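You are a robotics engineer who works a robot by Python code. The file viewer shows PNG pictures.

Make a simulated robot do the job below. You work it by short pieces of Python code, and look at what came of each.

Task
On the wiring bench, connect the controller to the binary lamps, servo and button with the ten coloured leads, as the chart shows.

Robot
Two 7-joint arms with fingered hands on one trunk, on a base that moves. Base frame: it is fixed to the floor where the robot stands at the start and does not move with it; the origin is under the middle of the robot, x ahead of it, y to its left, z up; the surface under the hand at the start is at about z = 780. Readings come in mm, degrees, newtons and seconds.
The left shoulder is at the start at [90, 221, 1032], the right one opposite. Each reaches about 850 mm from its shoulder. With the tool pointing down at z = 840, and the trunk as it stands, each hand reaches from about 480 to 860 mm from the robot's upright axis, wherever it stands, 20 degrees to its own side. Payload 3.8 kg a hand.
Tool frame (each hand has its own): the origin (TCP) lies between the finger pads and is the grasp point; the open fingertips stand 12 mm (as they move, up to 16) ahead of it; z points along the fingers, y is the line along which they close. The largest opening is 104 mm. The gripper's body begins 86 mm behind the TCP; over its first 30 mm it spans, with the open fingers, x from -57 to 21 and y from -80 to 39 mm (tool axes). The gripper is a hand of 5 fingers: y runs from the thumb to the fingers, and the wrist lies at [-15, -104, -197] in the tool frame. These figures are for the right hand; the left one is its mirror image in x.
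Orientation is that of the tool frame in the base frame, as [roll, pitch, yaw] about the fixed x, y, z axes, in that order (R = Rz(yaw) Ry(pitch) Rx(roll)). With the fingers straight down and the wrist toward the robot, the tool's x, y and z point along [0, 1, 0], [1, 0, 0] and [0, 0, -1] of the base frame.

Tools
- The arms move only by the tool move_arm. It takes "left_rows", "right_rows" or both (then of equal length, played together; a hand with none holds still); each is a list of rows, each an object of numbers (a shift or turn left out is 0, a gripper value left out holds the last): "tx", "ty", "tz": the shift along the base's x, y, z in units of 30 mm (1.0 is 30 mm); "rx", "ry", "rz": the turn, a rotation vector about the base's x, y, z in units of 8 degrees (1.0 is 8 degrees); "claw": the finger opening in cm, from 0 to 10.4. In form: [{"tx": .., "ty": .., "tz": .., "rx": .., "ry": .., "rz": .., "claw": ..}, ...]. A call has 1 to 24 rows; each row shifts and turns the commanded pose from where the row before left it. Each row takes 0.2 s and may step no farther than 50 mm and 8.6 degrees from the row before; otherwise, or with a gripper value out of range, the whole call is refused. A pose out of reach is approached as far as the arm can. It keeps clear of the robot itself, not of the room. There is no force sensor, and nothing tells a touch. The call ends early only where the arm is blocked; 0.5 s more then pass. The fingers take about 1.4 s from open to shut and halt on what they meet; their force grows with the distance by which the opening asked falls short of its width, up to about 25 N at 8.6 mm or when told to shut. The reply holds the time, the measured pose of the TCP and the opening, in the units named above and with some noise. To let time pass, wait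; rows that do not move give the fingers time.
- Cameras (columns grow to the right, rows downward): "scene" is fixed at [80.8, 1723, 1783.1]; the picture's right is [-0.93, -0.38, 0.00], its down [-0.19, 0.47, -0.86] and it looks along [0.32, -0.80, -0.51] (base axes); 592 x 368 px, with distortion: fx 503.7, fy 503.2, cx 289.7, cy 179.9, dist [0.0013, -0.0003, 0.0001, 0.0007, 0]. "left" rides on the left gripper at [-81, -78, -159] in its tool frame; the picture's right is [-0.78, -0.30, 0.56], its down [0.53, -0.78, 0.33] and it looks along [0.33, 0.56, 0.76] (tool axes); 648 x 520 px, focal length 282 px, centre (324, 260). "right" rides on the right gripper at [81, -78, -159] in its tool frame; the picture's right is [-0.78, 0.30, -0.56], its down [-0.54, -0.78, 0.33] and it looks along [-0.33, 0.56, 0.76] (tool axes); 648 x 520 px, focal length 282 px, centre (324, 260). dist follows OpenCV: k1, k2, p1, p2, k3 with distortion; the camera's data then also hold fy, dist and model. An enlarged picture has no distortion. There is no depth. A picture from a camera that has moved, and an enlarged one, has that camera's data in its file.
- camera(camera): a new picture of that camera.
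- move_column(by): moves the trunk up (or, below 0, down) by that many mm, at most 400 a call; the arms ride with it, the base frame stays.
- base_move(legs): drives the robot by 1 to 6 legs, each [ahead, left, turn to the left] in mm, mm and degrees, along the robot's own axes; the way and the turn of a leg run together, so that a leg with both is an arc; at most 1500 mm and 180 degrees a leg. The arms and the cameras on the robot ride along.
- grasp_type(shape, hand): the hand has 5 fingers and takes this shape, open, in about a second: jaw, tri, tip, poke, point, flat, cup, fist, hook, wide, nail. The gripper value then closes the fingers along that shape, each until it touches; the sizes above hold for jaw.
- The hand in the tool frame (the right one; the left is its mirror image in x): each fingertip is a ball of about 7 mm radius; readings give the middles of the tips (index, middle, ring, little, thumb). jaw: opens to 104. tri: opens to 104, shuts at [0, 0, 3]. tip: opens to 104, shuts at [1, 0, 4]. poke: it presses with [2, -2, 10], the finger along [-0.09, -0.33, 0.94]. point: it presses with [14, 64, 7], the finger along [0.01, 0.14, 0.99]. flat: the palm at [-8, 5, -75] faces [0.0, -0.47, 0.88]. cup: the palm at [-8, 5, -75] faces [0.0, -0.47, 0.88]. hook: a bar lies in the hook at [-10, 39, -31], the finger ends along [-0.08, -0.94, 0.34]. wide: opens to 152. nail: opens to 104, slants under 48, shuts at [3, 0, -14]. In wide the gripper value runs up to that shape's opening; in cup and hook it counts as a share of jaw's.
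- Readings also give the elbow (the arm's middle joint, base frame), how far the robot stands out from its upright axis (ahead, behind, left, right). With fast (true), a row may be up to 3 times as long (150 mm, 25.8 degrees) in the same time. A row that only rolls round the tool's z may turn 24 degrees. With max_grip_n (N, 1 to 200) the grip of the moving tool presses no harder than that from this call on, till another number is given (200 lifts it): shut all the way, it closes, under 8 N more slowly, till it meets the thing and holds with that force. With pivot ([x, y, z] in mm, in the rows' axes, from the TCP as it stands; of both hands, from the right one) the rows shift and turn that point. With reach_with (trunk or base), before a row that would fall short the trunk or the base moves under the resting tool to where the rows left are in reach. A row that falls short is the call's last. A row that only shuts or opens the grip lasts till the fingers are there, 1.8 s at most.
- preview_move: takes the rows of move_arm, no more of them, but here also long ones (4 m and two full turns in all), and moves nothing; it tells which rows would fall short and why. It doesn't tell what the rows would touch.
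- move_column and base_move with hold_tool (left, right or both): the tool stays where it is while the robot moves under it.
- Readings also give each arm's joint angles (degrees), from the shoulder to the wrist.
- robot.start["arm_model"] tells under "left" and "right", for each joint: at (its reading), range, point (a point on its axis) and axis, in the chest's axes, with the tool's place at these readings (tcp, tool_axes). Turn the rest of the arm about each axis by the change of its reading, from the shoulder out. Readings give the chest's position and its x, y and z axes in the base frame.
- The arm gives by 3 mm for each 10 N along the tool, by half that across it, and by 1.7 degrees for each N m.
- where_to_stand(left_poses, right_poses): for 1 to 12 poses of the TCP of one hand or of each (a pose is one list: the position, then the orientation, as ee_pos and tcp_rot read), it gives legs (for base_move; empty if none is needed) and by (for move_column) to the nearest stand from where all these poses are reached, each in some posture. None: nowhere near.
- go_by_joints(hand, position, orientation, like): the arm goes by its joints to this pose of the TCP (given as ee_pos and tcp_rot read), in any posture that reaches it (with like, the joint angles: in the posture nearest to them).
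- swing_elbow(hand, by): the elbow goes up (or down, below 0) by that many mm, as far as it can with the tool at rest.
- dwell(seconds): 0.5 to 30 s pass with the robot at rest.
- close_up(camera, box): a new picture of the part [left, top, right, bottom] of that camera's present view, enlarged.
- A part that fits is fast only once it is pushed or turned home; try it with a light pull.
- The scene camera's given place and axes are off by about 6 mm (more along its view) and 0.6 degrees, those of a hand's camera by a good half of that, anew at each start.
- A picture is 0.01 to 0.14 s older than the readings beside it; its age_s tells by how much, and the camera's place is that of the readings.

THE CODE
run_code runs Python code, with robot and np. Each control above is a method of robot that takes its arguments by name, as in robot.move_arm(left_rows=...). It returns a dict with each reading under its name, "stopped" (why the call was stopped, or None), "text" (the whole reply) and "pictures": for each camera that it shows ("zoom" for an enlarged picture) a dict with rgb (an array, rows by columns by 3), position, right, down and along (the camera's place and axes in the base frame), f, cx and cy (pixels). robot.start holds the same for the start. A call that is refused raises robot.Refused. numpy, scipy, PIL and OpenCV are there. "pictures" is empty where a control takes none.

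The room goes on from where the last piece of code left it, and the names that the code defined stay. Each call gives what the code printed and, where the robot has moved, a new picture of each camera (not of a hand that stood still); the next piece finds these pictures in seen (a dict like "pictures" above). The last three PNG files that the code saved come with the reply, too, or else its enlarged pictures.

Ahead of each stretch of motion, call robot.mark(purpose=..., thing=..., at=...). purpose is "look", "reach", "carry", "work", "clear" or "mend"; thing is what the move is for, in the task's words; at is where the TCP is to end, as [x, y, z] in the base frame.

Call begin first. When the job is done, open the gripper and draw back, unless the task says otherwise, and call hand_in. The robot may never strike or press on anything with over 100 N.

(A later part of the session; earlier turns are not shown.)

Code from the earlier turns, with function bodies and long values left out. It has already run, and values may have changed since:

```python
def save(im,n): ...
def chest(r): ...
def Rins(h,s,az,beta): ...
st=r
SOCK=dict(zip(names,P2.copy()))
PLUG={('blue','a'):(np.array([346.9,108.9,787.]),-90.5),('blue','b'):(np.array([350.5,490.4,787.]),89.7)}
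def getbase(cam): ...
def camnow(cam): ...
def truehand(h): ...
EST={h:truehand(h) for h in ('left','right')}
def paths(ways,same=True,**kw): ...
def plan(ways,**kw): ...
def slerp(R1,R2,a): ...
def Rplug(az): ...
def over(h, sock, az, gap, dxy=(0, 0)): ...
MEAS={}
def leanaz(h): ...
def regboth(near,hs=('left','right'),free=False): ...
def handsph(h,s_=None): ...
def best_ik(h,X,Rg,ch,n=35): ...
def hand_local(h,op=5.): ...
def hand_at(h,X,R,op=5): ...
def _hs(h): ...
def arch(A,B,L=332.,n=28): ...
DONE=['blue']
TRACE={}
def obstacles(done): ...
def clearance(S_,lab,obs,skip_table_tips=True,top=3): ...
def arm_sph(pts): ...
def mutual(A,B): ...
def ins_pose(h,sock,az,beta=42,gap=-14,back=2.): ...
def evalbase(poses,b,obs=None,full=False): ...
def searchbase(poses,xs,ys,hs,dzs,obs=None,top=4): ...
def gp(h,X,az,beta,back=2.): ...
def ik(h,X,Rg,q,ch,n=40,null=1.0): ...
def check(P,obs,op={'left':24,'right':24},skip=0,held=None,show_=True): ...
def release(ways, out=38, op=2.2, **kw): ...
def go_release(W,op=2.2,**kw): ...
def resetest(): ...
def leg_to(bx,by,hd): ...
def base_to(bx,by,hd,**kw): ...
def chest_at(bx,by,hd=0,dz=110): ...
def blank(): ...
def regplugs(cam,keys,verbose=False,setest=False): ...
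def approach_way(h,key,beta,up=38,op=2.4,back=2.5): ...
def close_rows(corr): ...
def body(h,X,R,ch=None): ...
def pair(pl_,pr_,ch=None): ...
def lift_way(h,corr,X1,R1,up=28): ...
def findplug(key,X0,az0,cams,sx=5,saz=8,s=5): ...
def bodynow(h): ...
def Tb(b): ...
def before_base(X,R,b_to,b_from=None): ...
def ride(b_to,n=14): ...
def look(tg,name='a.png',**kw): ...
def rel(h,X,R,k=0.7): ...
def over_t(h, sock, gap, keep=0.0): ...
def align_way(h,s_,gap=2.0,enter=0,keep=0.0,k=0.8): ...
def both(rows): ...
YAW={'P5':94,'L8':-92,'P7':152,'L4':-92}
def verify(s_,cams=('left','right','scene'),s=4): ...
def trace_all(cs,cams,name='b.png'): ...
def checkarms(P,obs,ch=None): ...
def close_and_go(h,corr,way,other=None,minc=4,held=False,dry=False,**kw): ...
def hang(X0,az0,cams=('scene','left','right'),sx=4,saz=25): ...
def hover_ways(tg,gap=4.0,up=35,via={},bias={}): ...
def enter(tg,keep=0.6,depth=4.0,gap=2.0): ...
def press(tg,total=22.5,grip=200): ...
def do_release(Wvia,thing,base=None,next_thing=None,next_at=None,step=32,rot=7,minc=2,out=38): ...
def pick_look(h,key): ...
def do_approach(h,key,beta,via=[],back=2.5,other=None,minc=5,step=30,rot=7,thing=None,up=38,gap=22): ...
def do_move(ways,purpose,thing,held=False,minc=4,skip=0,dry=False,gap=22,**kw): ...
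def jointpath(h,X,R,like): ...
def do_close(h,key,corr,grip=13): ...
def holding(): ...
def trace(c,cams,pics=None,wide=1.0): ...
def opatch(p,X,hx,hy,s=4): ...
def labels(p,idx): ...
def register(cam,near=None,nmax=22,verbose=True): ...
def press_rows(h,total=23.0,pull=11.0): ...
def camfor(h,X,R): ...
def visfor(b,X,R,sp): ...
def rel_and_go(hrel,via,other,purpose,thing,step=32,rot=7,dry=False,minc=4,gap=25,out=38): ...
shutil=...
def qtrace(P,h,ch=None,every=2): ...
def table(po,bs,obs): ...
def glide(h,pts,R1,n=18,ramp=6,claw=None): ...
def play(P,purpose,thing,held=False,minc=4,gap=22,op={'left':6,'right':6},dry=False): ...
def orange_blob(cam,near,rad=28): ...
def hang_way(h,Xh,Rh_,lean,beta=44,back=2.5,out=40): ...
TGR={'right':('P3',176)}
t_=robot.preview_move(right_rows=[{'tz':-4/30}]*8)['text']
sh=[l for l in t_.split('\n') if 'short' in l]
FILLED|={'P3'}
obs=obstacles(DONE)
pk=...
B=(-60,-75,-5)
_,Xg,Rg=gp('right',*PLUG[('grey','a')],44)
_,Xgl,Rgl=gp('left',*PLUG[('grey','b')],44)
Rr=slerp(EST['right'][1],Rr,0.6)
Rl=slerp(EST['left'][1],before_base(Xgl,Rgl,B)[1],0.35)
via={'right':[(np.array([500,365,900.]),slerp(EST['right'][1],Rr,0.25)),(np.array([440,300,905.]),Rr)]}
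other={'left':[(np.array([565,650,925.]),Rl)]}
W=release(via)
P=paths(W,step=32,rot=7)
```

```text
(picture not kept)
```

```python
def ride_pose(h,X,R,b_to,n=14):
    b0=st['robot x, y, heading']; return [(*before_base(X,R,b0,list(np.array(b0)*(1-a)+np.array(b_to)*a)),None) for a in np.linspace(0,1,n)]
Rlg=before_base(Xgl,Rgl,B)[1]
for X in ([565,620,925],[580,640,900],[600,700,900],[560,580,900],[600,680,870]):
    for a in (0.35,0.6,0.8):
        R=slerp(EST['left'][1],Rlg,a); X=np.array(X,float); q=np.array(st['left_joint angles'],float); ch=chest(st)
        for p in paths({'left':[(X,R)]},step=32,rot=7)['left']: q,err,mg,pts=ik('left',p[0],p[1],q,ch,n=14,null=0.5)
        c=min(clearance(*hand_at('left',p[0],p[1],22),obs,top=1)[0] for p in ride_pose('left',X,R,B))
        print(X,a,q.round().astype(int),round(mg),c,ride_pose('left',X,R,B)[-1][0].round())
blank()
```

```text
[565. 620. 925.] 0.35 [ 59  96 -62 132  63 -47  58] 12 (57, 'cord red', 'index') [406. 186. 925.]
[565. 620. 925.] 0.6 [ 65  83 -64 135  46 -77  59] 9 (55, 'cord red', 'index') [406. 186. 925.]
[565. 620. 925.] 0.8 [ 73  71 -75 134  34 -97  56] 10 (52, 'cord red', 'index') [406. 186. 925.]
[580. 640. 900.] 0.35 [ 56  96 -63 127  63 -42  55] 17 (47, 'cord red', 'index') [418. 208. 900.]
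[580. 640. 900.] 0.6 [ 62  84 -65 131  44 -70  58] 13 (45, 'cord red', 'index') [418. 208. 900.]
[580. 640. 900.] 0.8 [ 68  73 -74 131  31 -91  54] 13 (43, 'cord red', 'index') [418. 208. 900.]
[600. 700. 900.] 0.35 [ 54 100 -62 118  77 -36  39] 26 (57, 'cord red', 'index') [430. 270. 900.]
[600. 700. 900.] 0.6 [ 59  91 -63 125  49 -60  50] 19 (56, 'cord red', 'index') [430. 270. 900.]
[600. 700. 900.] 0.8 [ 63  82 -68 127  33 -80  49] 17 (50, 'cord red', 'index') [430. 270. 900.]
[560. 580. 900.] 0.35 [ 59  89 -64 133  52 -51  68] 11 (39, 'cord red', 'index') [406. 146. 900.]
[560. 580. 900.] 0.6 [ 65  74 -69 134  39 -81  65] 10 (37, 'cord red', 'index') [406. 146. 900.]
[560. 580. 900.] 0.8 [  76   62  -83  131   31 -100   62] 13 (34, 'cord red', 'index') [406. 146. 900.]
[600. 680. 870.] 0.35 [ 53  96 -65 118  67 -34  46] 26 (43, 'cord red', 'index') [433. 250. 870.]
[600. 680. 870.] 0.6 [ 57  87 -66 124  42 -61  54] 20 (39, 'cord red', 'index') [433. 250. 870.]
[600. 680. 870.] 0.8 [ 62  77 -72 125  28 -81  52] 19 (35, 'cord red', 'palm') [433. 250. 870.]
at 344 s; pictures: a.png
```

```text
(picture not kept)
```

```python
other={'left':[(np.array([588,660,892.]),slerp(EST['left'][1],Rlg,0.62))]}
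r=rel_and_go(['right'],via,other,'clear','orange lead plug in PIN 3')
if r is not None:
    regboth(SOCK['GA']); save(verify('P3'),'b.png')
    o=check(ride(B),obstacles(DONE),op={'left':23,'right':23})
    if o[0][1][0]>25:
        robot.mark(purpose='reach',thing='grey lead plug',at=Xg.tolist()); base_to(*B)
        regboth(SOCK['GC'])
        ims=[]
        for k in (('grey','a'),('grey','b')):
            try: ims.append(findplug(k,*PLUG[k],('left','right','scene'),sx=3,saz=3))
            except Exception as e: print(k,e)
        save(np.hstack(ims),'a.png')
```

```text
clear(14 rows): right/thumb plug P3 12@1; right/thumb cord orange 17@1; right/little ctl 22@1; right/index cord red 25@2; right/index plug 5V 38@3; hands/  65@13; left/index table 99@1
arms: {'gap': (65, 13), 'obs': ((111, 'ctl', 'j6'), 'right', 0), 'mg': (5, 'right', 0), 'err': (np.float64(0.0), 'right', 13)}
15 []
left cmd [588. 660. 892.] meas-cmd [-0.5  1.3  0.8] [-0.3 -0.1  0. ] open 22.7 q [ 60  86 -65 129  42 -68  56] elb [ 274  900 1137]
right cmd [440. 300. 905.] meas-cmd [0.2 0.3 1.4] [-0.2  0.1  0. ] open 20.3 q [ 118    0 -120  120 -109  107  -36] elb [ 349  158 1248]
 reg left 3 true-cmd [-0.24  2.02  1.49] [-0.27 -0.07  0.15]
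 reg right 18 true-cmd [0.17 0.16 1.82] [-0.16  0.09  0.01]
P3 ['right'] tip [ -1.6   0.9 -12.4] tilt [ 0.5 -0.3] yaw 176 (89, 118)
clear(14 rows): left/index cord red 45@10; left/index cord orange 56@8; left/index plug 5V 62@10; hands/  65@0; left/index ctl 65@7; right/index cord red 70@0; left/index cord brown 73@12
base [-51.7, -72.9, -4.6] L [424. 238. 894.] R [ 325. -138.  907.] t 351.4
 reg left 13 true-cmd [-0.09  0.78 -0.4 ] [-0.02 -0.03  0.02]
right no rings
('grey', 'a') ['right'] [ 408.52 -318.1   786.9 ] -90.0 sc (47, 75) [52] dx [-0.   1.  -1.1  0.3 -0.6 -0. ]
('grey', 'b') ['scene'] [405.93  62.97 786.91] 90.1 sc (47, 79) [53] dx [-0.  -0.3  0.1  0.3 -0.1  0.7]
at 351 s; pictures: scene, right, left, b.png, a.png
```

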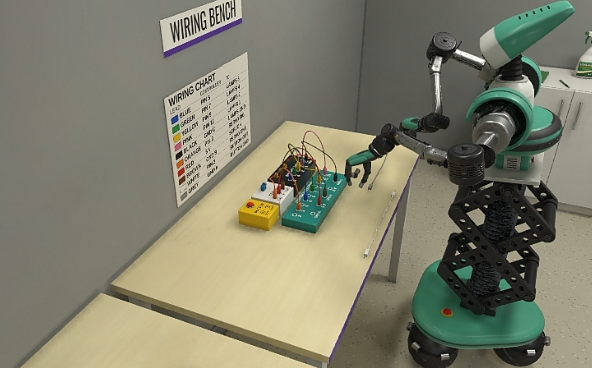

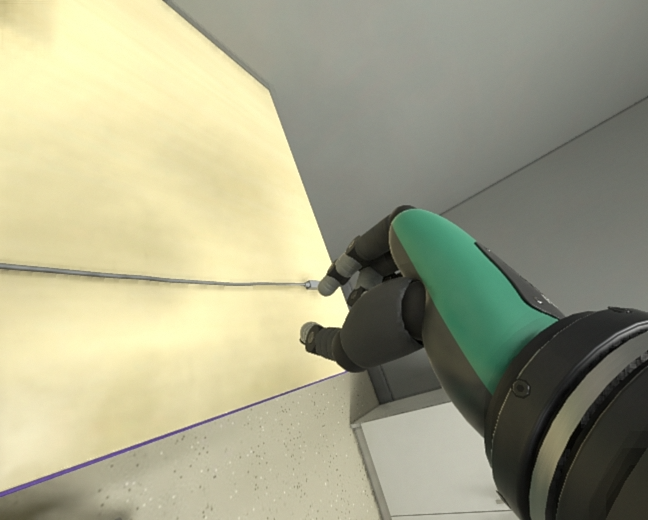

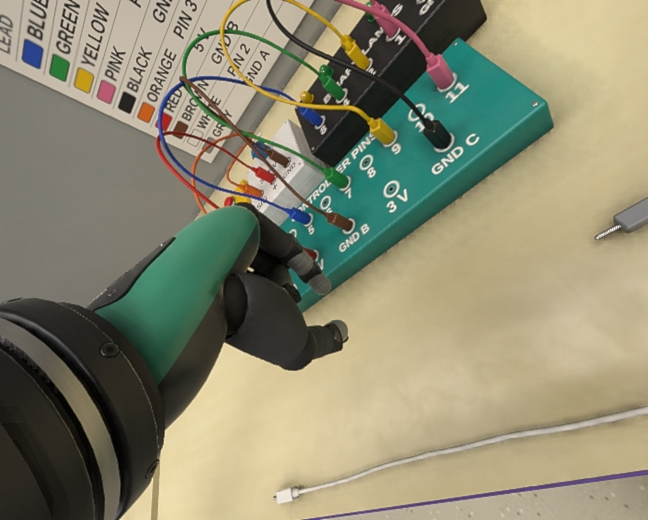

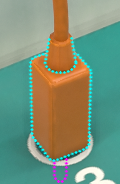

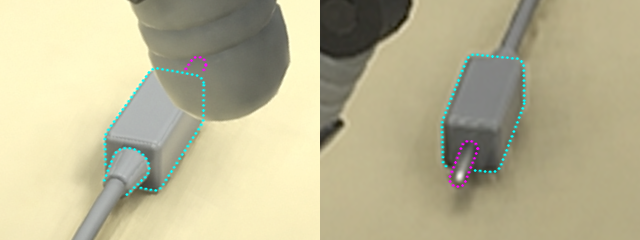

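```python
im=verify('P3',('scene','left')); 
corr=do_approach('right',('grey','a'),44)
save(im,'b.png')
```

```text
P3 ['scene'] tip [  0.2  -0.1 -14.5] tilt [ 0.6 -0.3] yaw 179 (66, 116)
clear(12 rows): right/middle table 29@11; hands/  74@0; right/camera ctl 230@4; right/camera cord black 267@2; right/camera plug GC 280@5
arms: {'gap': (74, 0), 'obs': ((101, 'table', 'j6'), 'right', 11), 'mg': (14, 'right', 4), 'err': (np.float64(0.0), 'right', 11)}
right cmd [ 408.5 -313.   791.8] meas-cmd [-2.  -0.6  0.2] [ 0.   0.3 -0.1] open 21.6 q [ 106   22 -138  109 -140   88  -94] elb [ 246 -405 1177]
right ('grey', 'a') ball-plug: up 3.4 side -0.5 back 1.8 sc (76, 88) dx [ 1.2 -2.2 -0.7 -0.4  0.4 -0. ]
corr [ 0.47  0.66 -1.93]
at 354 s; pictures: scene, right, a.png, b.png
```

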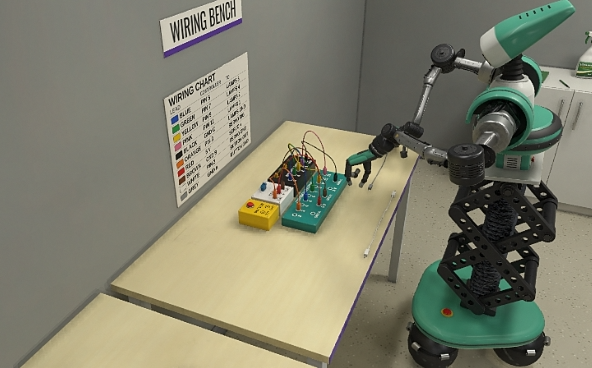

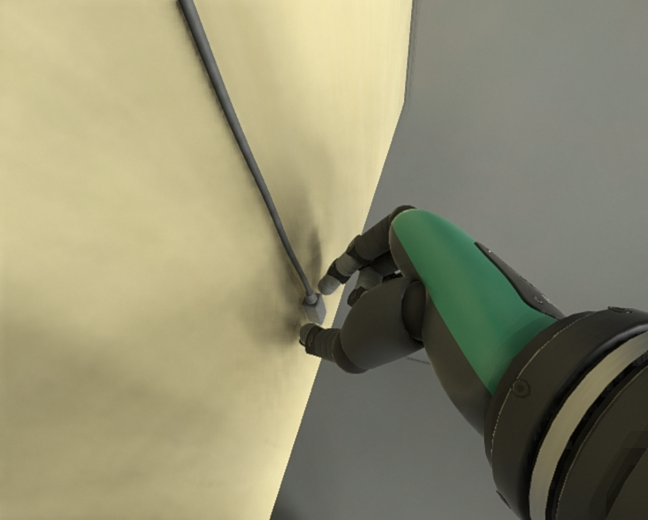

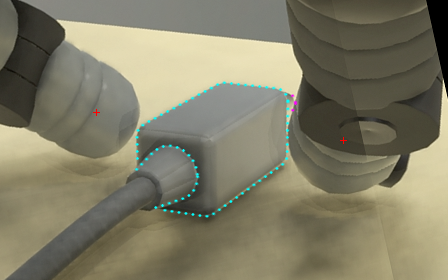

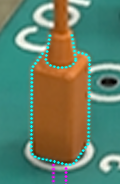

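```python
robot.mark(purpose='reach',thing='grey lead plug',at=(EST['right'][0]+corr).tolist())
ok=do_close('right',('grey','a'),corr); print(ok); shutil.copy('a.png','b.png')
if ok:
    aw=approach_way('left',('grey','b'),44,up=42)
    r=do_move({'left':[aw[0]],'right':lift_way('right',np.zeros(3),[412,-246,880],Rins('right',-1,-85,44))},'reach','grey lead plug',step=30,rot=7)
    if r is not None:
        im=findplug(('grey','b'),*PLUG[('grey','b')],('left','scene'))
        save(im,'a.png'); f=np.array(st['right_fingertips']); print(f[0],f[4])
```

```text
right cmd [ 409.  -312.4  789.9] meas-cmd [-0.7 -1.2  1.4] [ 0.   0.1 -0.1] open 1.7 q [ 105   21 -138  109 -140   87  -94] elb [ 247 -406 1177]
held? tips [ 1.1 10.5  5.4] [ -0.3 -12.9   4.2] sc (55, 69) dx [ 0.1 -0.5 -0.1 -1.4  0.2 -3.6]
True
clear(16 rows): right/middle table 33@0; left/index ctl 66@14; left/middle table 70@15; left/index cord black 83@8; left/index plug GC 84@9; left/index cord brown 89@0; left/index plug GB 92@0
arms: {'gap': (115, 15), 'obs': ((108, 'table', 'j6'), 'right', 0), 'mg': (6, 'left', 12), 'err': (np.float64(0.0), 'right', 15)}
left cmd [405.9  57.9 832.8] meas-cmd [-0.1 -0.2  0.3] [ 0.1  0.1 -0.2] open 23.7 q [  80   29 -103  110   26 -115   70] elb [ 274  242 1071]
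right cmd [ 412. -246.  880.] meas-cmd [-1.5 -0.8  0.7] [-0.1  0.4 -0.2] open 7.2 q [ 100   72 -117  114  -73   14 -153] elb [  72 -569 1145]
('grey', 'b') ['left', 'scene'] [406.09  62.08 785.74] 90.3 sc (97, 184) [86, 33] dx [ 1.2 -0.2 -0.9 -0.2  1.9  0.3]
[ 1.  10.   3.7] [  0.1 -12.3   3.3]
at 360 s; pictures: scene, right, left, b.png, a.png
```

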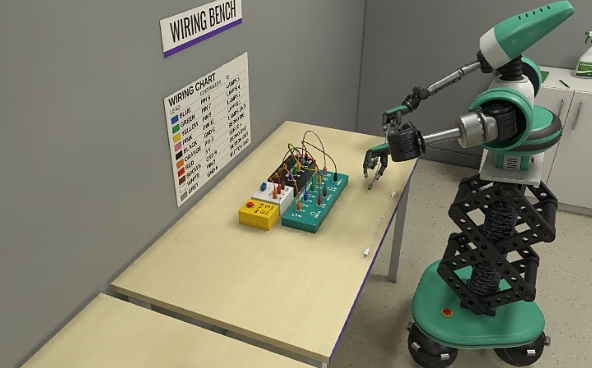

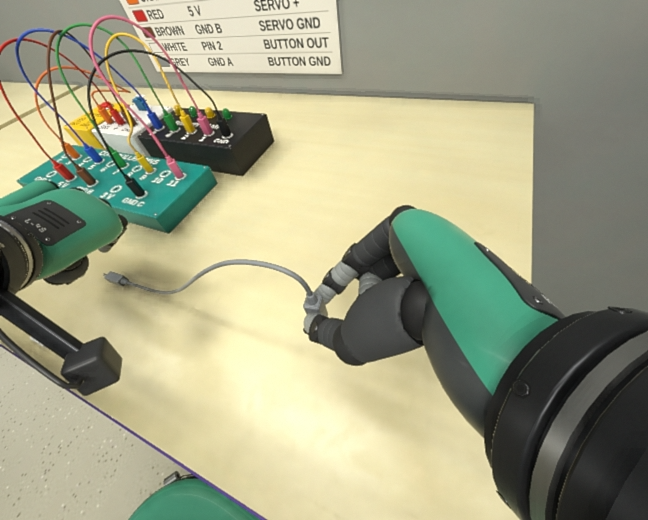

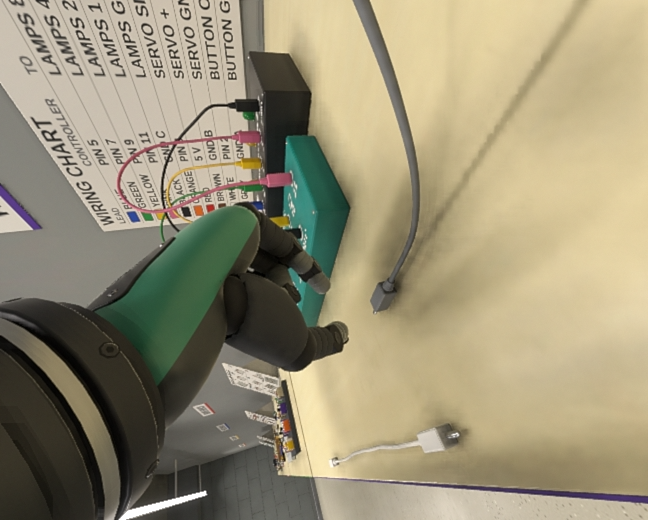

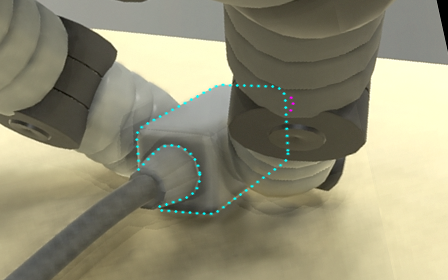

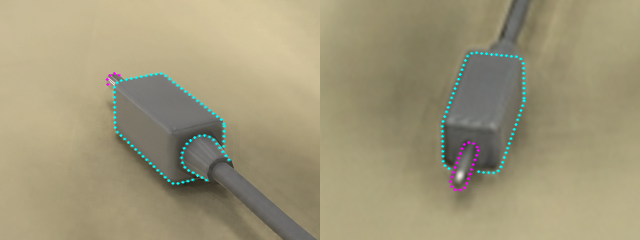

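```python
corr=do_approach('left',('grey','b'),44,up=26)
if corr is not None and np.abs(corr).max()<2.6:
    shutil.copy('a.png','b.png')
    ok=do_close('left',('grey','b'),corr); print(ok)
obs=obstacles(DONE)
insp=[('left',*ins_pose('left','BG',95,44,-22)),('left',*ins_pose('left','BG',95,44,60)),('right',*ins_pose('right','GA',-170,44,-22)),('right',*ins_pose('right','GA',-170,44,60))]
res=searchbase(insp,[-50,-20,10],[360,420,480],[-8,-4,0],[110],obs,top=8)
```

```text
clear(6 rows): left/middle table 29@5; left/index ctl 54@2; left/index plug GC 101@0; hands/  113@0
arms: {'gap': (114, 0), 'obs': ((101, 'table', 'j6'), 'left', 5), 'mg': (3, 'left', 0), 'err': (np.float64(0.0), 'left', 5)}
left cmd [406.1  57.  791.8] meas-cmd [ 0.  -0.2  0.2] [ 0.1 -0.  -0.3] open 23.7 q [  77   27 -106  105   24 -112   72] elb [ 271  232 1057]
left ('grey', 'b') ball-plug: up 3.1 side 0.1 back 2.3 sc (73, 89) dx [-0.4  0.2 -1.7 -0.   0.6  0.1]
corr [ 0.12 -0.15 -1.62]
left cmd [406.2  56.8 790.2] meas-cmd [-0.3 -0.7  0.8] [ 0.1 -0.1 -0.4] open 2.3 q [  77   27 -106  105   24 -111   72] elb [ 273  232 1055]
held? tips [-1.  10.9  5.7] [ -0.5 -14.7   3. ] sc (53, 67) dx [ 0.7  1.   0.9 -0.6  0.2  4.2]
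True
   (24, (-50, 420, -8, 110), [(52, 126), (57, 151), (24, 118), (25, 184)])
   (24, (-50, 420, -4, 110), [(45, 126), (49, 151), (25, 118), (24, 184)])
   (23, (-50, 420, 0, 110), [(36, 126), (41, 151), (24, 118), (23, 184)])
   (23, (-50, 480, -8, 110), [(44, 126), (48, 151), (23, 118), (27, 184)])
   (23, (-50, 480, -4, 110), [(35, 126), (41, 151), (23, 118), (26, 184)])
   (23, (-20, 420, -8, 110), [(58, 126), (61, 151), (25, 118), (23, 184)])
   (23, (-20, 420, -4, 110), [(51, 126), (55, 151), (23, 118), (23, 184)])
   (22, (-50, 360, 0, 110), [(43, 126), (49, 151), (23, 118), (22, 184)])
at 362 s; pictures: scene, left, b.png, a.png
```

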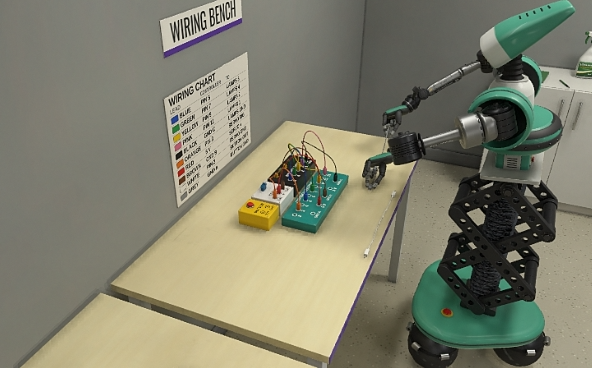

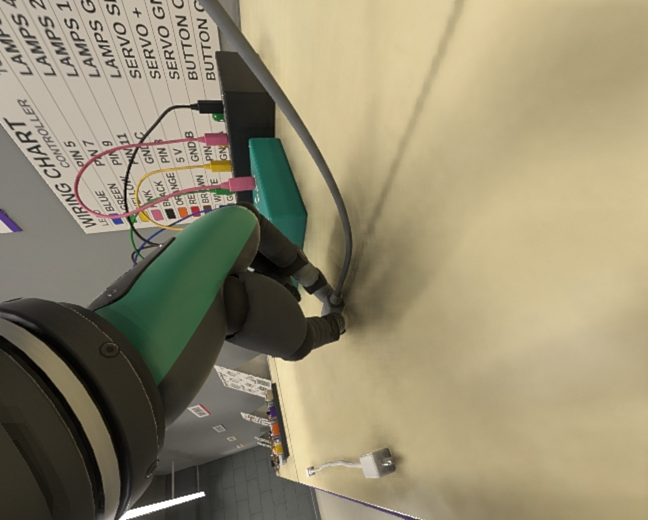

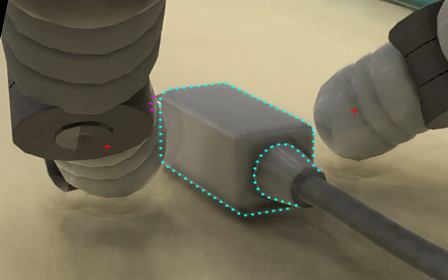

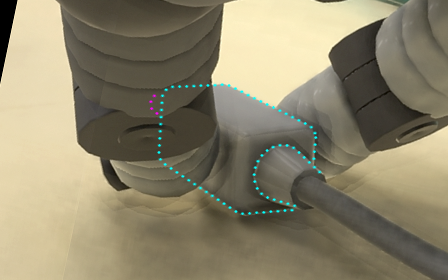

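```python
pw=[gp('right',*PLUG[('white','a')],44),gp('left',*PLUG[('white','b')],44),('right',np.array([335,155,880.]),Rins('right',-1,-85,44))]
res=searchbase(insp+pw,[-120,-100,-80],[290,320,350,380],[-15,-10,-5,0],[110],obs,top=8); blank()
```

```text
(9, (-80, 350, -10, 110), [(48, 126), (57, 151), (9, 118), (12, 184), (13, 119), (12, 118), (18, 177)])
   (8, (-80, 380, -15, 110), [(56, 126), (65, 151), (8, 118), (11, 184), (12, 119), (11, 118), (9, 177)])
   (7, (-80, 380, -10, 110), [(47, 126), (57, 151), (14, 118), (17, 184), (11, 119), (13, 118), (7, 177)])
   (5, (-100, 380, -15, 110), [(46, 126), (56, 151), (5, 118), (9, 184), (13, 119), (12, 118), (10, 177)])
   (3, (-80, 320, -10, 110), [(48, 126), (57, 151), (3, 118), (7, 184), (14, 119), (11, 118), (23, 177)])
   (2, (-80, 350, -15, 110), [(56, 126), (65, 151), (2, 118), (6, 184), (14, 119), (10, 118), (19, 177)])
   (-99, (-100, 350, -15, 110), None)
   (-99, (-80, 320, -15, 110), None)
at 362 s; pictures: a.png
```

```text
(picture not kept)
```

```python
B=(-82,362,-9)
X,R=EST['left']; Rl=over('left','BG',100,6)[1]; Rr=over('right','GA',-105,6)[1]
W={'left':[(X+[0,0,30],slerp(R,Rl,0.06),None,2.2),(np.array([445,105,900.]),Rl)],'right':[(np.array([440,-105,890.]),Rr)]}
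do_move(W,'carry','grey lead',held=True,dry=True,step=28,rot=7); P=paths(W,step=28,rot=7); qtrace(P,'left',every=4); qtrace(P,'right',every=4)
PR={h:ride_pose(h,*W[h][-1][:2],B) for h in W}; check(PR,obs,held=True); print({h:PR[h][-1][0].round() for h in PR}); blank()
```

```text
clear(16 rows): span/  3@0; left plug/plug table 4@0; left/middle table 34@0; left/index ctl 59@0; right plug/plug table 66@0; left/index cord black 66@15; left plug/plug ctl 69@12
arms: {'gap': (101, 2), 'obs': ((108, 'table', 'j6'), 'left', 0), 'mg': (5, 'right', 15), 'err': (np.float64(0.0), 'right', 15)}
[]
0 [  83   26 -111  106   30 -109   77] 6 0.0 [ 280.  228. 1079.]
4 [ 101   37 -119  119   40  -92   91] 23 0.0 [ 270.  280. 1159.]
8 [  94   62 -107  128   34  -72   93] 16 0.0 [ 190.  376. 1140.]
12 [  87   80 -100  130   34  -43   99] 14 0.0 [ 109.  421. 1139.]
15 [ 81  86 -97 127  32 -24 109] 17 0.0 [  77.  431. 1142.]
0 [  92   71 -109  114  -81   15 -146] 26 0.0 [  71. -571. 1137.]
4 [  77   68  -92  118 -124   21 -101] 26 0.0 [  81. -564. 1109.]
8 [  60   61  -74  121 -142   35  -86] 22 0.0 [  93. -546. 1063.]
12 [  50   50  -64  121 -153   49  -79] 11 0.0 [ 108. -513. 1015.]
15 [  51   44  -65  121 -159   56  -73] 5 0.0 [ 124. -492. 1001.]
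clear(14 rows): left/index cord black 59@0; left/index cord red 64@5; left/index cord brown 70@4; left/index plug GC 72@0; left plug/plug ctl 72@0; right plug/plug table 76@0; left/index plug GB 77@4
{'left': array([427., 501., 900.]), 'right': array([406., 292., 890.])}
at 362 s; pictures: scene, a.png
```

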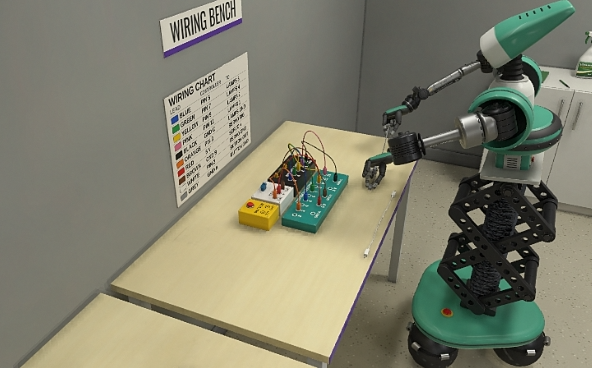

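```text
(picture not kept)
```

```python
Rr=over('right','GA',-135,6)[1]
W={'left':[(X+[0,0,30],slerp(R,Rl,0.06),None,2.2),(np.array([455,115,900.]),Rl)],'right':[(np.array([462,-85,890.]),Rr)]}
do_move(W,'carry','grey lead',held=True,dry=True,step=28,rot=7); P=paths(W,step=28,rot=7); qtrace(P,'left',every=5); qtrace(P,'right',every=2)
PR={h:ride_pose(h,*W[h][-1][:2],B) for h in W}; check(PR,obs,held=True); print({h:PR[h][-1][0].round() for h in PR}); blank()
```

```text
clear(16 rows): left plug/plug table 4@0; span/  4@0; left/middle table 34@0; left/index cord black 56@15; left/index ctl 59@0; left plug/plug ctl 63@11; right plug/plug table 66@0
arms: {'gap': (99, 2), 'obs': ((108, 'table', 'j6'), 'left', 0), 'mg': (0, 'right', 9), 'err': (np.float64(29.7), 'right', 10)}
['right hand would fall short: row 10 (row 10: joint 5 at its end (1 is at the shoulder); short by 4.0 mm and 2.0 degrees; the last pose is in reach with the trunk moved by -50.0 mm; with reach_with the robot looks for a place from which the rows are in reach)']
0 [  83   26 -111  106   30 -109   77] 6 0.0 [ 280.  228. 1079.]
5 [  99   44 -116  122   38  -88   91] 22 0.0 [ 252.  311. 1154.]
10 [  90   73 -102  129   35  -57   94] 15 0.0 [ 144.  406. 1137.]
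15 [ 80  86 -96 124  36 -22 105] 20 0.0 [  78.  431. 1141.]
0 [  93   71 -111  114  -86   14 -140] 30 0.0 [  71. -571. 1139.]
2 [  80   70  -97  119 -127   20  -98] 25 0.0 [  74. -568. 1118.]
4 [  65   66  -81  122 -145   31  -80] 19 0.0 [  79. -559. 1085.]
6 [  55   60  -70  124 -155   43  -71] 9 0.0 [  88. -543. 1050.]
8 [  51   52  -67  124 -163   55  -65] 1 0.0 [ 104. -520. 1022.]
10 [  61   46  -78  123 -164   65  -52] 0 29.7 [ 140. -500. 1030.]
12 [  82   38  -99  120 -164   73  -31] 0 10.4 [ 197. -472. 1087.]
14 [  97   26 -113  116 -156   78  -13] 8 0.0 [ 239. -420. 1146.]
15 [ 104   21 -119  114 -151   78   -7] 13 0.0 [ 249. -397. 1175.]
clear(14 rows): left/index cord black 49@0; left/index cord red 53@5; right plug/plug ctl 60@4; left/index cord brown 61@4; left/index plug GC 64@0; left plug/plug ctl 65@0; right/index cord black 66@7
{'left': array([438., 510., 900.]), 'right': array([429., 310., 890.])}
at 362 s; pictures: scene, a.png
```

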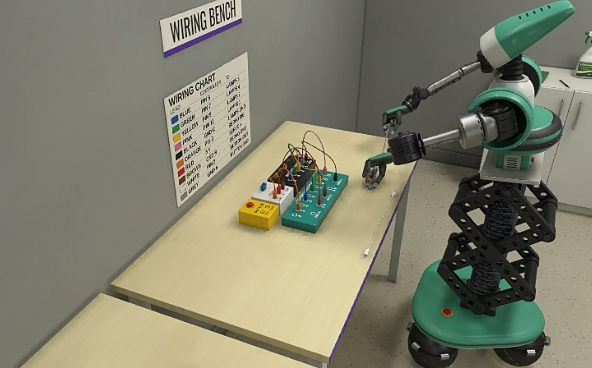

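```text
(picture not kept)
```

```python
def minmg(W,h,**kw):
    P=paths(W,**kw); q=np.array(st[h+'_joint angles'],float); ch=chest(st); m=99; e=0
    for p in P[h]:
        q,err,mg,pts=ik(h,p[0],p[1],q,ch,n=14,null=0.5); m=min(m,mg); e=max(e,err)
    return round(m),round(e,1),q.round().astype(int),[l[:60] for l in robot.preview_move(**plan(W,**kw))['text'].split('\n') if 'short' in l]
for zm,be in ((890,30),(890,20),(930,44),(920,30)):
    for lean in (-135,-150):
        Rr=Rins('right',-1,lean,38)
        W['right']=[(np.array([440,-170,zm]),Rins('right',-1,-105,be)),(np.array([462,-85,900.]),Rr)]
        print(zm,be,lean,minmg(W,'right',step=28,rot=7))
blank()
```

```text
890 30 -135 (10, np.float64(0.0), array([ 107,   21, -118,  114, -145,   75,  -15]), [])
890 30 -150 (10, np.float64(0.0), array([ 109,   11, -119,  108, -134,   86,   -4]), [])
890 20 -135 (16, np.float64(0.0), array([ 108,   20, -119,  114, -144,   75,  -15]), [])
890 20 -150 (17, np.float64(0.0), array([ 109,   11, -119,  108, -134,   86,   -4]), [])
930 44 -135 (4, np.float64(0.0), array([ 103,   23, -115,  114, -147,   77,  -18]), [])
930 44 -150 (4, np.float64(0.0), array([ 108,   12, -118,  108, -135,   86,   -4]), [])
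920 30 -135 (12, np.float64(0.0), array([ 107,   21, -119,  114, -145,   75,  -15]), [])
920 30 -150 (13, np.float64(0.0), array([ 109,   11, -119,  108, -134,   86,   -4]), [])
at 362 s; pictures: scene, a.png
```

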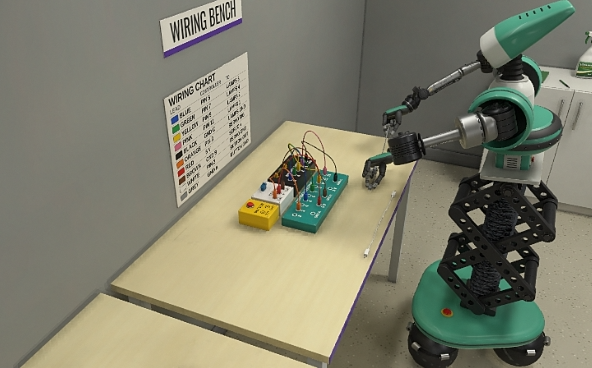

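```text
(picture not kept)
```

```python
W['right']=[(np.array([440,-175,900.]),Rins('right',-1,-105,26)),(np.array([462,-85,900.]),Rins('right',-1,-140,38))]
r=do_move(W,'carry','grey lead',held=True,minc=3,step=28,rot=7)
TG={'left':('BG',95),'right':('GA',-168)}
if r is not None and holding():
    o=check(ride(B),obstacles(DONE),held=True)
    if min(a[1][0] for a in o if a[0][0]!='span')>25:
        robot.mark(purpose='carry',thing='grey lead',at=[429,310,900]); base_to(*B); holding()
        regboth(SOCK['GA'])
        for h in EST:
            if getbase(h)['done']: EST[h]=truehand(h)
        look(TG,sigX=(2,2,2),sigR=(8,8,10))
```

```text
clear(16 rows): left plug/plug table 4@0; span/  4@0; left/middle table 34@0; left/index cord black 56@15; left/index ctl 59@0; left plug/plug ctl 63@11; right plug/plug table 67@0
arms: {'gap': (90, 8), 'obs': ((108, 'table', 'j6'), 'left', 0), 'mg': (6, 'left', 0), 'err': (np.float64(0.0), 'right', 15)}
left cmd [455. 115. 900.] meas-cmd [-1.5 -0.3  0.1] [ 0.1 -0.  -0.1] open 8.0 q [ 67  87 -82 125  37 -23 103] elb [  76  433 1139]
right cmd [462. -85. 900.] meas-cmd [-2.3 -0.6  1.5] [0.  0.1 0.2] open 6.0 q [  89   25 -101  114 -153   89  -25] elb [ 239 -414 1111]
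tip gaps {'left': 21.2, 'right': 22.0}
clear(14 rows): left/index cord black 49@0; left/index cord red 53@5; left/index cord brown 61@4; left/index plug GC 64@0; left plug/plug ctl 65@0; right plug/plug ctl 69@4; right/index cord black 69@7
base [-89.3, 359.2, -9.1] L [436. 506. 901.] R [427. 305. 901.] t 369.3
tip gaps {'left': 21.2, 'right': 22.0}
 reg left 18 true-cmd [-0.17  0.63  0.28] [-0.12  0.06  0.07]
 reg right 16 true-cmd [0.11 0.54 0.02] [ 0.06 -0.01  0.04]
 reg left 18 true-cmd [0. 0. 0.] [0. 0. 0.]
 reg right 16 true-cmd [0. 0. 0.] [0. 0. 0.]
left BG ['left'] TIP [-249.03   93.34   32.2 ] tilt [-0.42 -0.91] | sc (53, 71) [58] sd [0.51 1.14] dx [ 0.1 -0.1 -0.6 -0.5  0.9 -2.6]
right GA ['left', 'right', 'scene'] TIP [-107.56  -50.91   52.1 ] tilt [-4.82 -2.52] | sc (179, 268) [87, 64, 46] sd [0.12 0.24] dx [0.9 0.1 0.6 2.1 0.5 1.9]
at 369 s; pictures: scene, right, left, a.png
```

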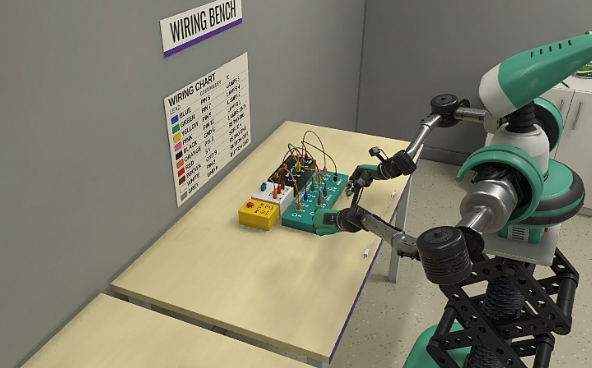

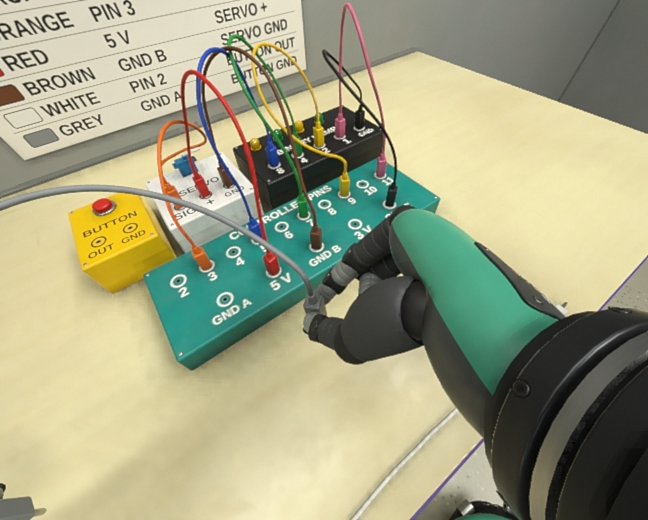

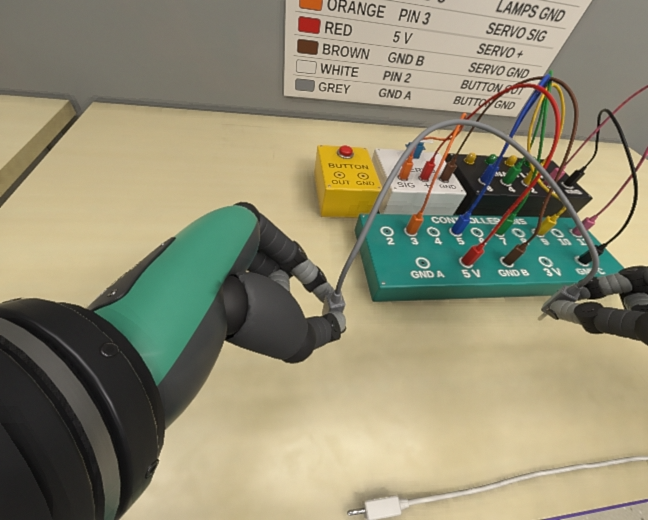

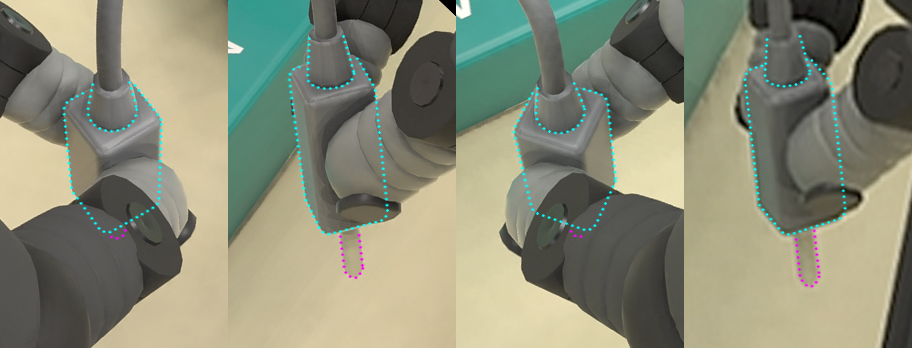

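```python
Xl,Rl=over('left','BG',95,6); Xr,Rr=over('right','GA',-165,6); TG={'left':('BG',95),'right':('GA',-165)}
via={'left':[(np.array([570,485,915.]),slerp(EST['left'][1],Rl,0.6))],'right':[(np.array([478,345,895.]),slerp(EST['right'][1],Rr,0.6))]}
W=hover_ways(TG,gap=6,via=via,up=30)
do_move(W,'carry','grey lead',held=True,dry=True,step=28,rot=7); print(minmg(W,'right',step=28,rot=7),minmg(W,'left',step=28,rot=7))
q,err,mg,pts=ik('left',Xl,Rl,np.array(st['left_joint angles'],float),chest(st),n=60,null=0.4)
sp=np.vstack([hand_at('left',Xl,Rl,6)[0],hand_at('right',Xr,Rr,6)[0],arm_sph(pts)[0]])
print(visfor(camnow('scene'),SOCK['GA']+[0,0,34],Rplug(-165),sp), visfor(camfor('left',Xl,Rl),SOCK['GA']+[0,0,34],Rplug(-165),np.vstack([hand_at('left',Xl,Rl,6)[0][:-2],hand_at('right',Xr,Rr,6)[0]])))
r=do_move(W,'carry','grey lead',held=True,minc=3,step=28,rot=7)
if r is not None and holding(): look(TG,sigX=(1.5,1.5,1.5),sigR=(6,6,8))
```

```text
clear(15 rows): right plug/plug ctl 5@14; left plug/plug btn 5@14; right/index cord red 25@12; cord/cord cord orange 26@14; right/index plug 5V 28@13; right/thumb ctl 29@14; left/thumb btn 29@14
arms: {'gap': (59, 7), 'obs': ((134, 'cord orange', 'j6'), 'left', 13), 'mg': (14, 'right', 14), 'err': (np.float64(0.0), 'right', 14)}
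[]
(14, np.float64(0.0), array([  91,   -9, -114,   66, -140,   85,   -8]), []) (22, np.float64(0.0), array([ 73,  32, -69,  51,  85, -29,  37]), [])
([[313, 200], [313, 212]], np.float64(0.03), [False, False, True]) ([[512, 598], [459, 573]], np.float64(0.85), [True, True, True])
clear(15 rows): right plug/plug ctl 5@14; left plug/plug btn 5@14; right/index cord red 25@12; cord/cord cord orange 26@14; right/index plug 5V 28@13; right/thumb ctl 29@14; left/thumb btn 29@14
arms: {'gap': (59, 7), 'obs': ((134, 'cord orange', 'j6'), 'left', 13), 'mg': (14, 'right', 14), 'err': (np.float64(0.0), 'right', 14)}
left cmd [685.  412.3 874.7] meas-cmd [ 0.6  0.9 -0.4] [-0.  -0.2  0.2] open 7.9 q [ 77  33 -77  52  90 -26  39] elb [ 262  665 1072]
right cmd [531.  356.9 854.9] meas-cmd [-0.1 -1.1 -0.4] [-0.2 -0.   0.2] open 5.9 q [  82   -6 -102   67 -154   90  -15] elb [ 207  150 1075]
tip gaps {'left': 22.8, 'right': 22.3}
 reg left 15 true-cmd [ 1.17  0.27 -0.03] [-0.1  -0.14  0.16]
 reg right 14 true-cmd [ 0.39 -0.01 -0.06] [-0.2  -0.01  0.16]
left BG ['left', 'right'] TIP [1.47 0.97 5.5 ] tilt [0.37 0.75] | sc (117, 155) [59, 63] sd [0.23 0.43] dx [-0.3 -0.1  0.5  0.3 -0.8  1.3]
right GA ['right', 'scene'] TIP [ 1.55 -0.87  5.95] tilt [ 1.69 -1.93] | sc (64, 160) [58, 9] sd [0.26 0.71] dx [ 0.4  0.   0.  -2.1  1.1 -1.3]
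at 373 s; pictures: scene, right, left, a.png
```

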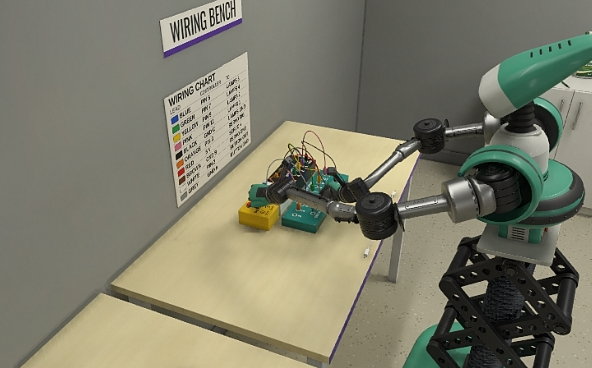

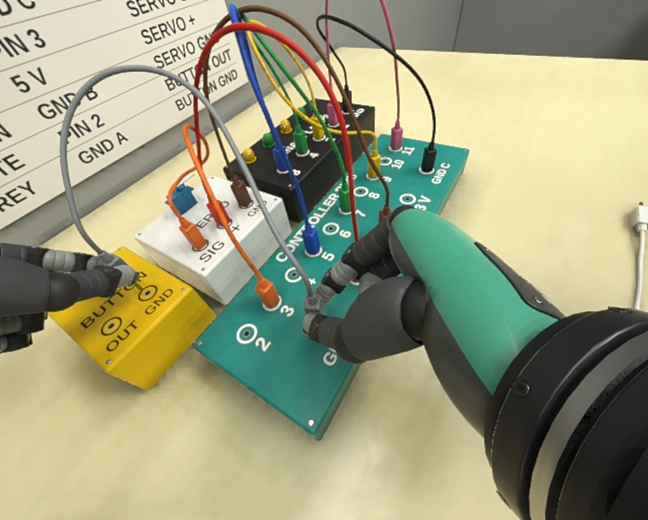

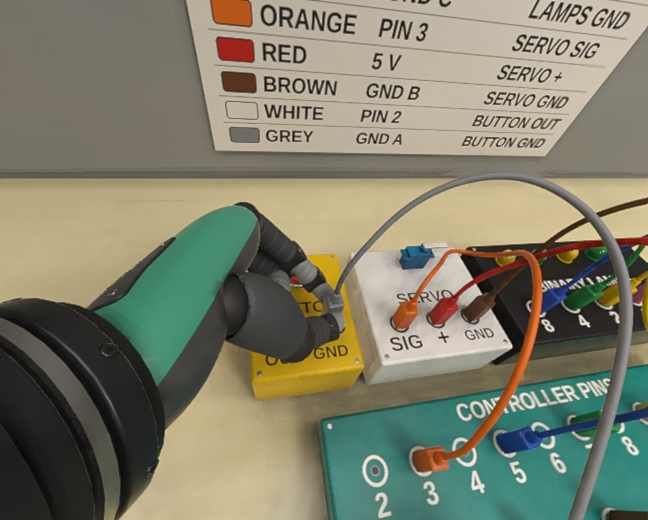

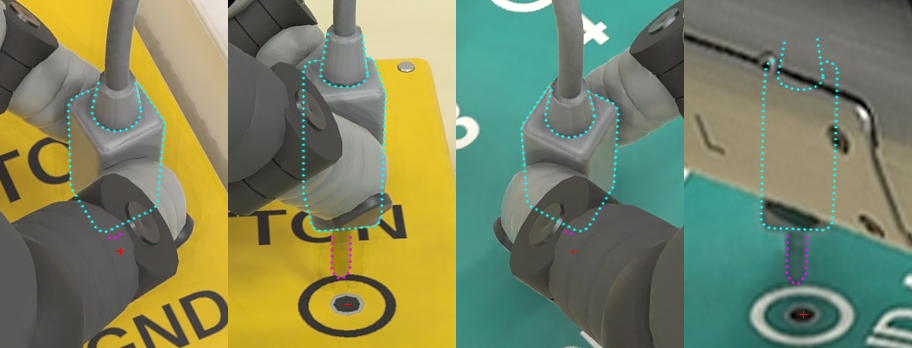

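```python
TGL={'left':('BG',95)}; TGR={'right':('GA',-165)}
X,R=over_t('left','BG',-16,0.5); c=clearance(*hand_at('left',X,R,6),obstacles(DONE),top=5); print(c)
f=np.array(st['left_fingertips'])@R.T+X; print(f.round(), np.linalg.norm(f-[741,425,841],axis=1).round())
if [a for a in c if a[1]=='BUTTON'][0][0]>8:
    enter(TGL,keep=0.5,depth=3.6)
    d=MEAS['left']['d']
    if np.hypot(d[0],d[1])<0.8 and d[2]<-1.8:
        shutil.copy('a.png','b.png'); press(TGL)
```

```text
[(7, 'btn', 'thumb'), (19, 'BUTTON', 'index'), (35, 'srv', 'thumb'), (49, 'ctl', 'thumb'), (50, 'plug SIG', 'thumb')]
[[695. 410. 851.]
 [676. 457. 890.]
 [672. 474. 883.]
 [671. 486. 878.]
 [672. 408. 851.]] [ 49.  88.  95. 100.  72.]
left cmd [683.7 411.6 865.6] meas-cmd [0.4 0.  0.3] [0.2 0.1 0.1] open 7.9 q [ 76  32 -77  51  91 -26  38] elb [ 263  666 1066]
 reg left 15 true-cmd [ 0.57 -0.22  0.39] [0.08 0.13 0.12]
 reg right 15 true-cmd [ 0.46 -0.3   0.26] [-0.2  -0.01  0.13]
left BG ['left', 'right'] TIP [-0.28  0.15 -2.78] tilt [0.67 1.39] | sc (102, 148) [55, 59] sd [0.27 0.46] dx [-0.1  0.  -0.4  0.8 -0.8 -0.3]
left cmd [683.9 412.  853.5] meas-cmd [0.7 0.8 0.2] [0.2 0.1 0.1] open 5.9 q [ 75  31 -78  48  94 -24  34] elb [ 263  656 1065]
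 reg left 3 11 [ 2.52  1.37 -1.49 -0.29  0.69  0.05] rms 1.37 label mean [-0.64  0.73]
 reg left 14 true-cmd [ 0.31  1.14 -3.04] [-0.11  0.93  0.26]
 reg right 11 true-cmd [ 0.38 -0.72  0.16] [-0.19  0.01  0.13]
left BG ['left', 'right'] TIP [ -0.21  -0.17 -14.05] tilt [-1.09  0.15] | sc (90, 162) [42, 64] sd [0.32 0.62] dx [ 1.5 -0.9 -4.3 -1.   1.   4.6]
at 378 s; pictures: scene, left, b.png, a.png
```

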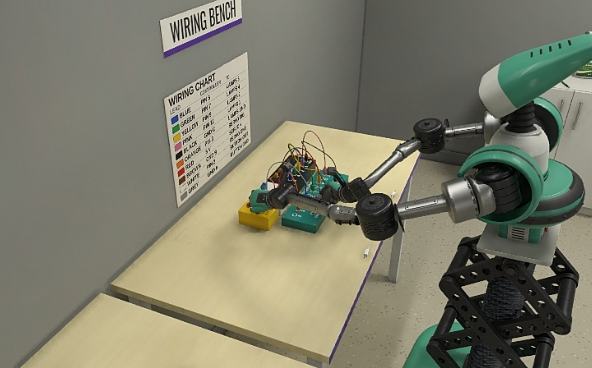

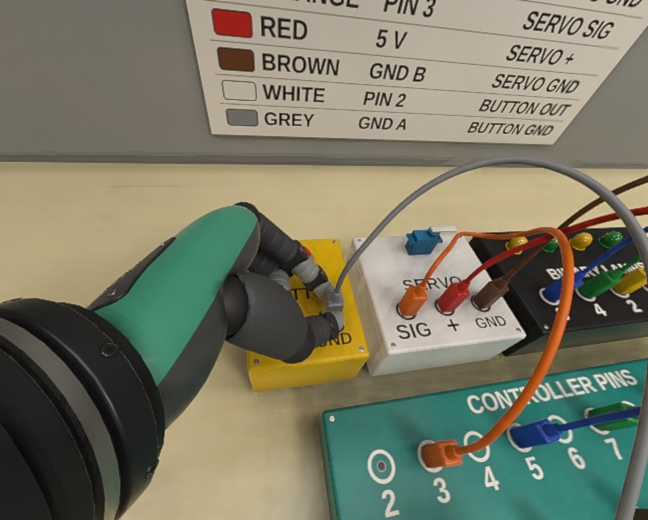

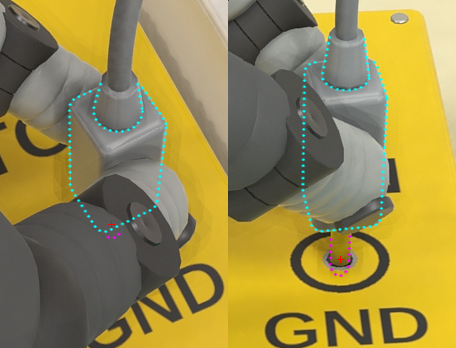

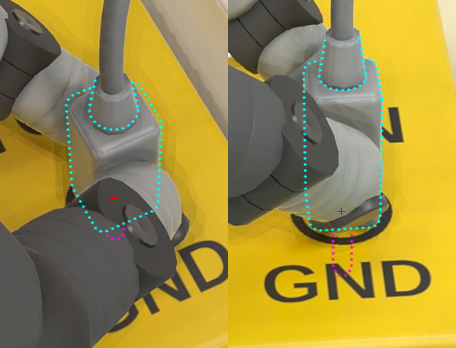

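```python
FILLED|={'BG'}; YAW['BG']=95
best=None
for Xw in ([600,570,940],[620,590,940],[580,560,930],[640,580,930]):
    for lean in (85,95):
        Xw=np.array(Xw,float); Rw=Rins('left',-1,lean,44); b=camfor('left',Xw,Rw)
        sp=np.vstack([hand_at('left',Xw,Rw,22)[0][:-2],handsph('right')])
        print(Xw,lean,visfor(b,MEAS['right']['X'],MEAS['right']['R'],sp),round(mutual(hand_at('left',Xw,Rw,22)[0],bodynow('right'))))
Xw=np.array([610,585,938.]); Rw=Rins('left',-1,92,44)
r=rel_and_go(['left'],{'left':[(Xw,Rw)]},{},'clear','grey lead plug in BUTTON GND')
if r is not None:
    look(TGR,sigX=(1.5,1.5,1.5),sigR=(5,5,8)); save(verify('BG'),'b.png')
```

```text
[600. 570. 940.] 85 ([[529, 336], [500, 351]], np.float64(0.76), [True, True, True]) 179
[600. 570. 940.] 95 ([[547, 375], [514, 387]], np.float64(0.76), [True, True, True]) 172
[620. 590. 940.] 85 ([[557, 348], [524, 362]], np.float64(0.76), [True, True, True]) 205
[620. 590. 940.] 95 ([[579, 393], [541, 403]], np.float64(0.76), [True, True, True]) 195
[580. 560. 930.] 85 ([[514, 317], [487, 335]], np.float64(0.73), [True, True, True]) 166
[580. 560. 930.] 95 ([[533, 352], [502, 366]], np.float64(0.73), [False, True, True]) 155
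[640. 580. 930.] 85 ([[576, 367], [539, 379]], np.float64(0.79), [True, True, True]) 207
[640. 580. 930.] 95 ([[598, 418], [554, 425]], np.float64(0.76), [True, True, True]) 190
clear(9 rows): left/thumb btn 26@1; left/index BUTTON 27@1; left/thumb srv 56@1; left/thumb ctl 69@2; hands/  96@1; left/index table 99@4
arms: {'gap': (85, 0), 'obs': ((137, 'cord orange', 'j6'), 'left', 0), 'mg': (48, 'left', 0), 'err': (np.float64(0.0), 'left', 8)}
10 []
left cmd [610. 585. 938.] meas-cmd [1.1 1.7 0.4] [-0. -0. -0.] open 24.2 q [ 70  63 -66  73 111 -38  17] elb [ 177  794 1097]
 reg left 18 true-cmd [1.08 1.39 1.07] [ 0.03 -0.02 -0.  ]
 reg right 14 true-cmd [ 0.17 -0.7   0.32] [-0.18  0.02  0.13]
right GA ['left', 'right', 'scene'] TIP [ 0.58 -1.21  6.23] tilt [0.78 0.22] | sc (161, 258) [83, 60, 44] sd [0.11 0.31] dx [-0.5  0.6  0.1  2.3 -0.3  1.6]
BG ['left', 'right'] tip [ -0.2   0.1 -13.9] tilt [-0.4  0.7] yaw 92 (179, 244)
at 381 s; pictures: scene, left, a.png, b.png
```

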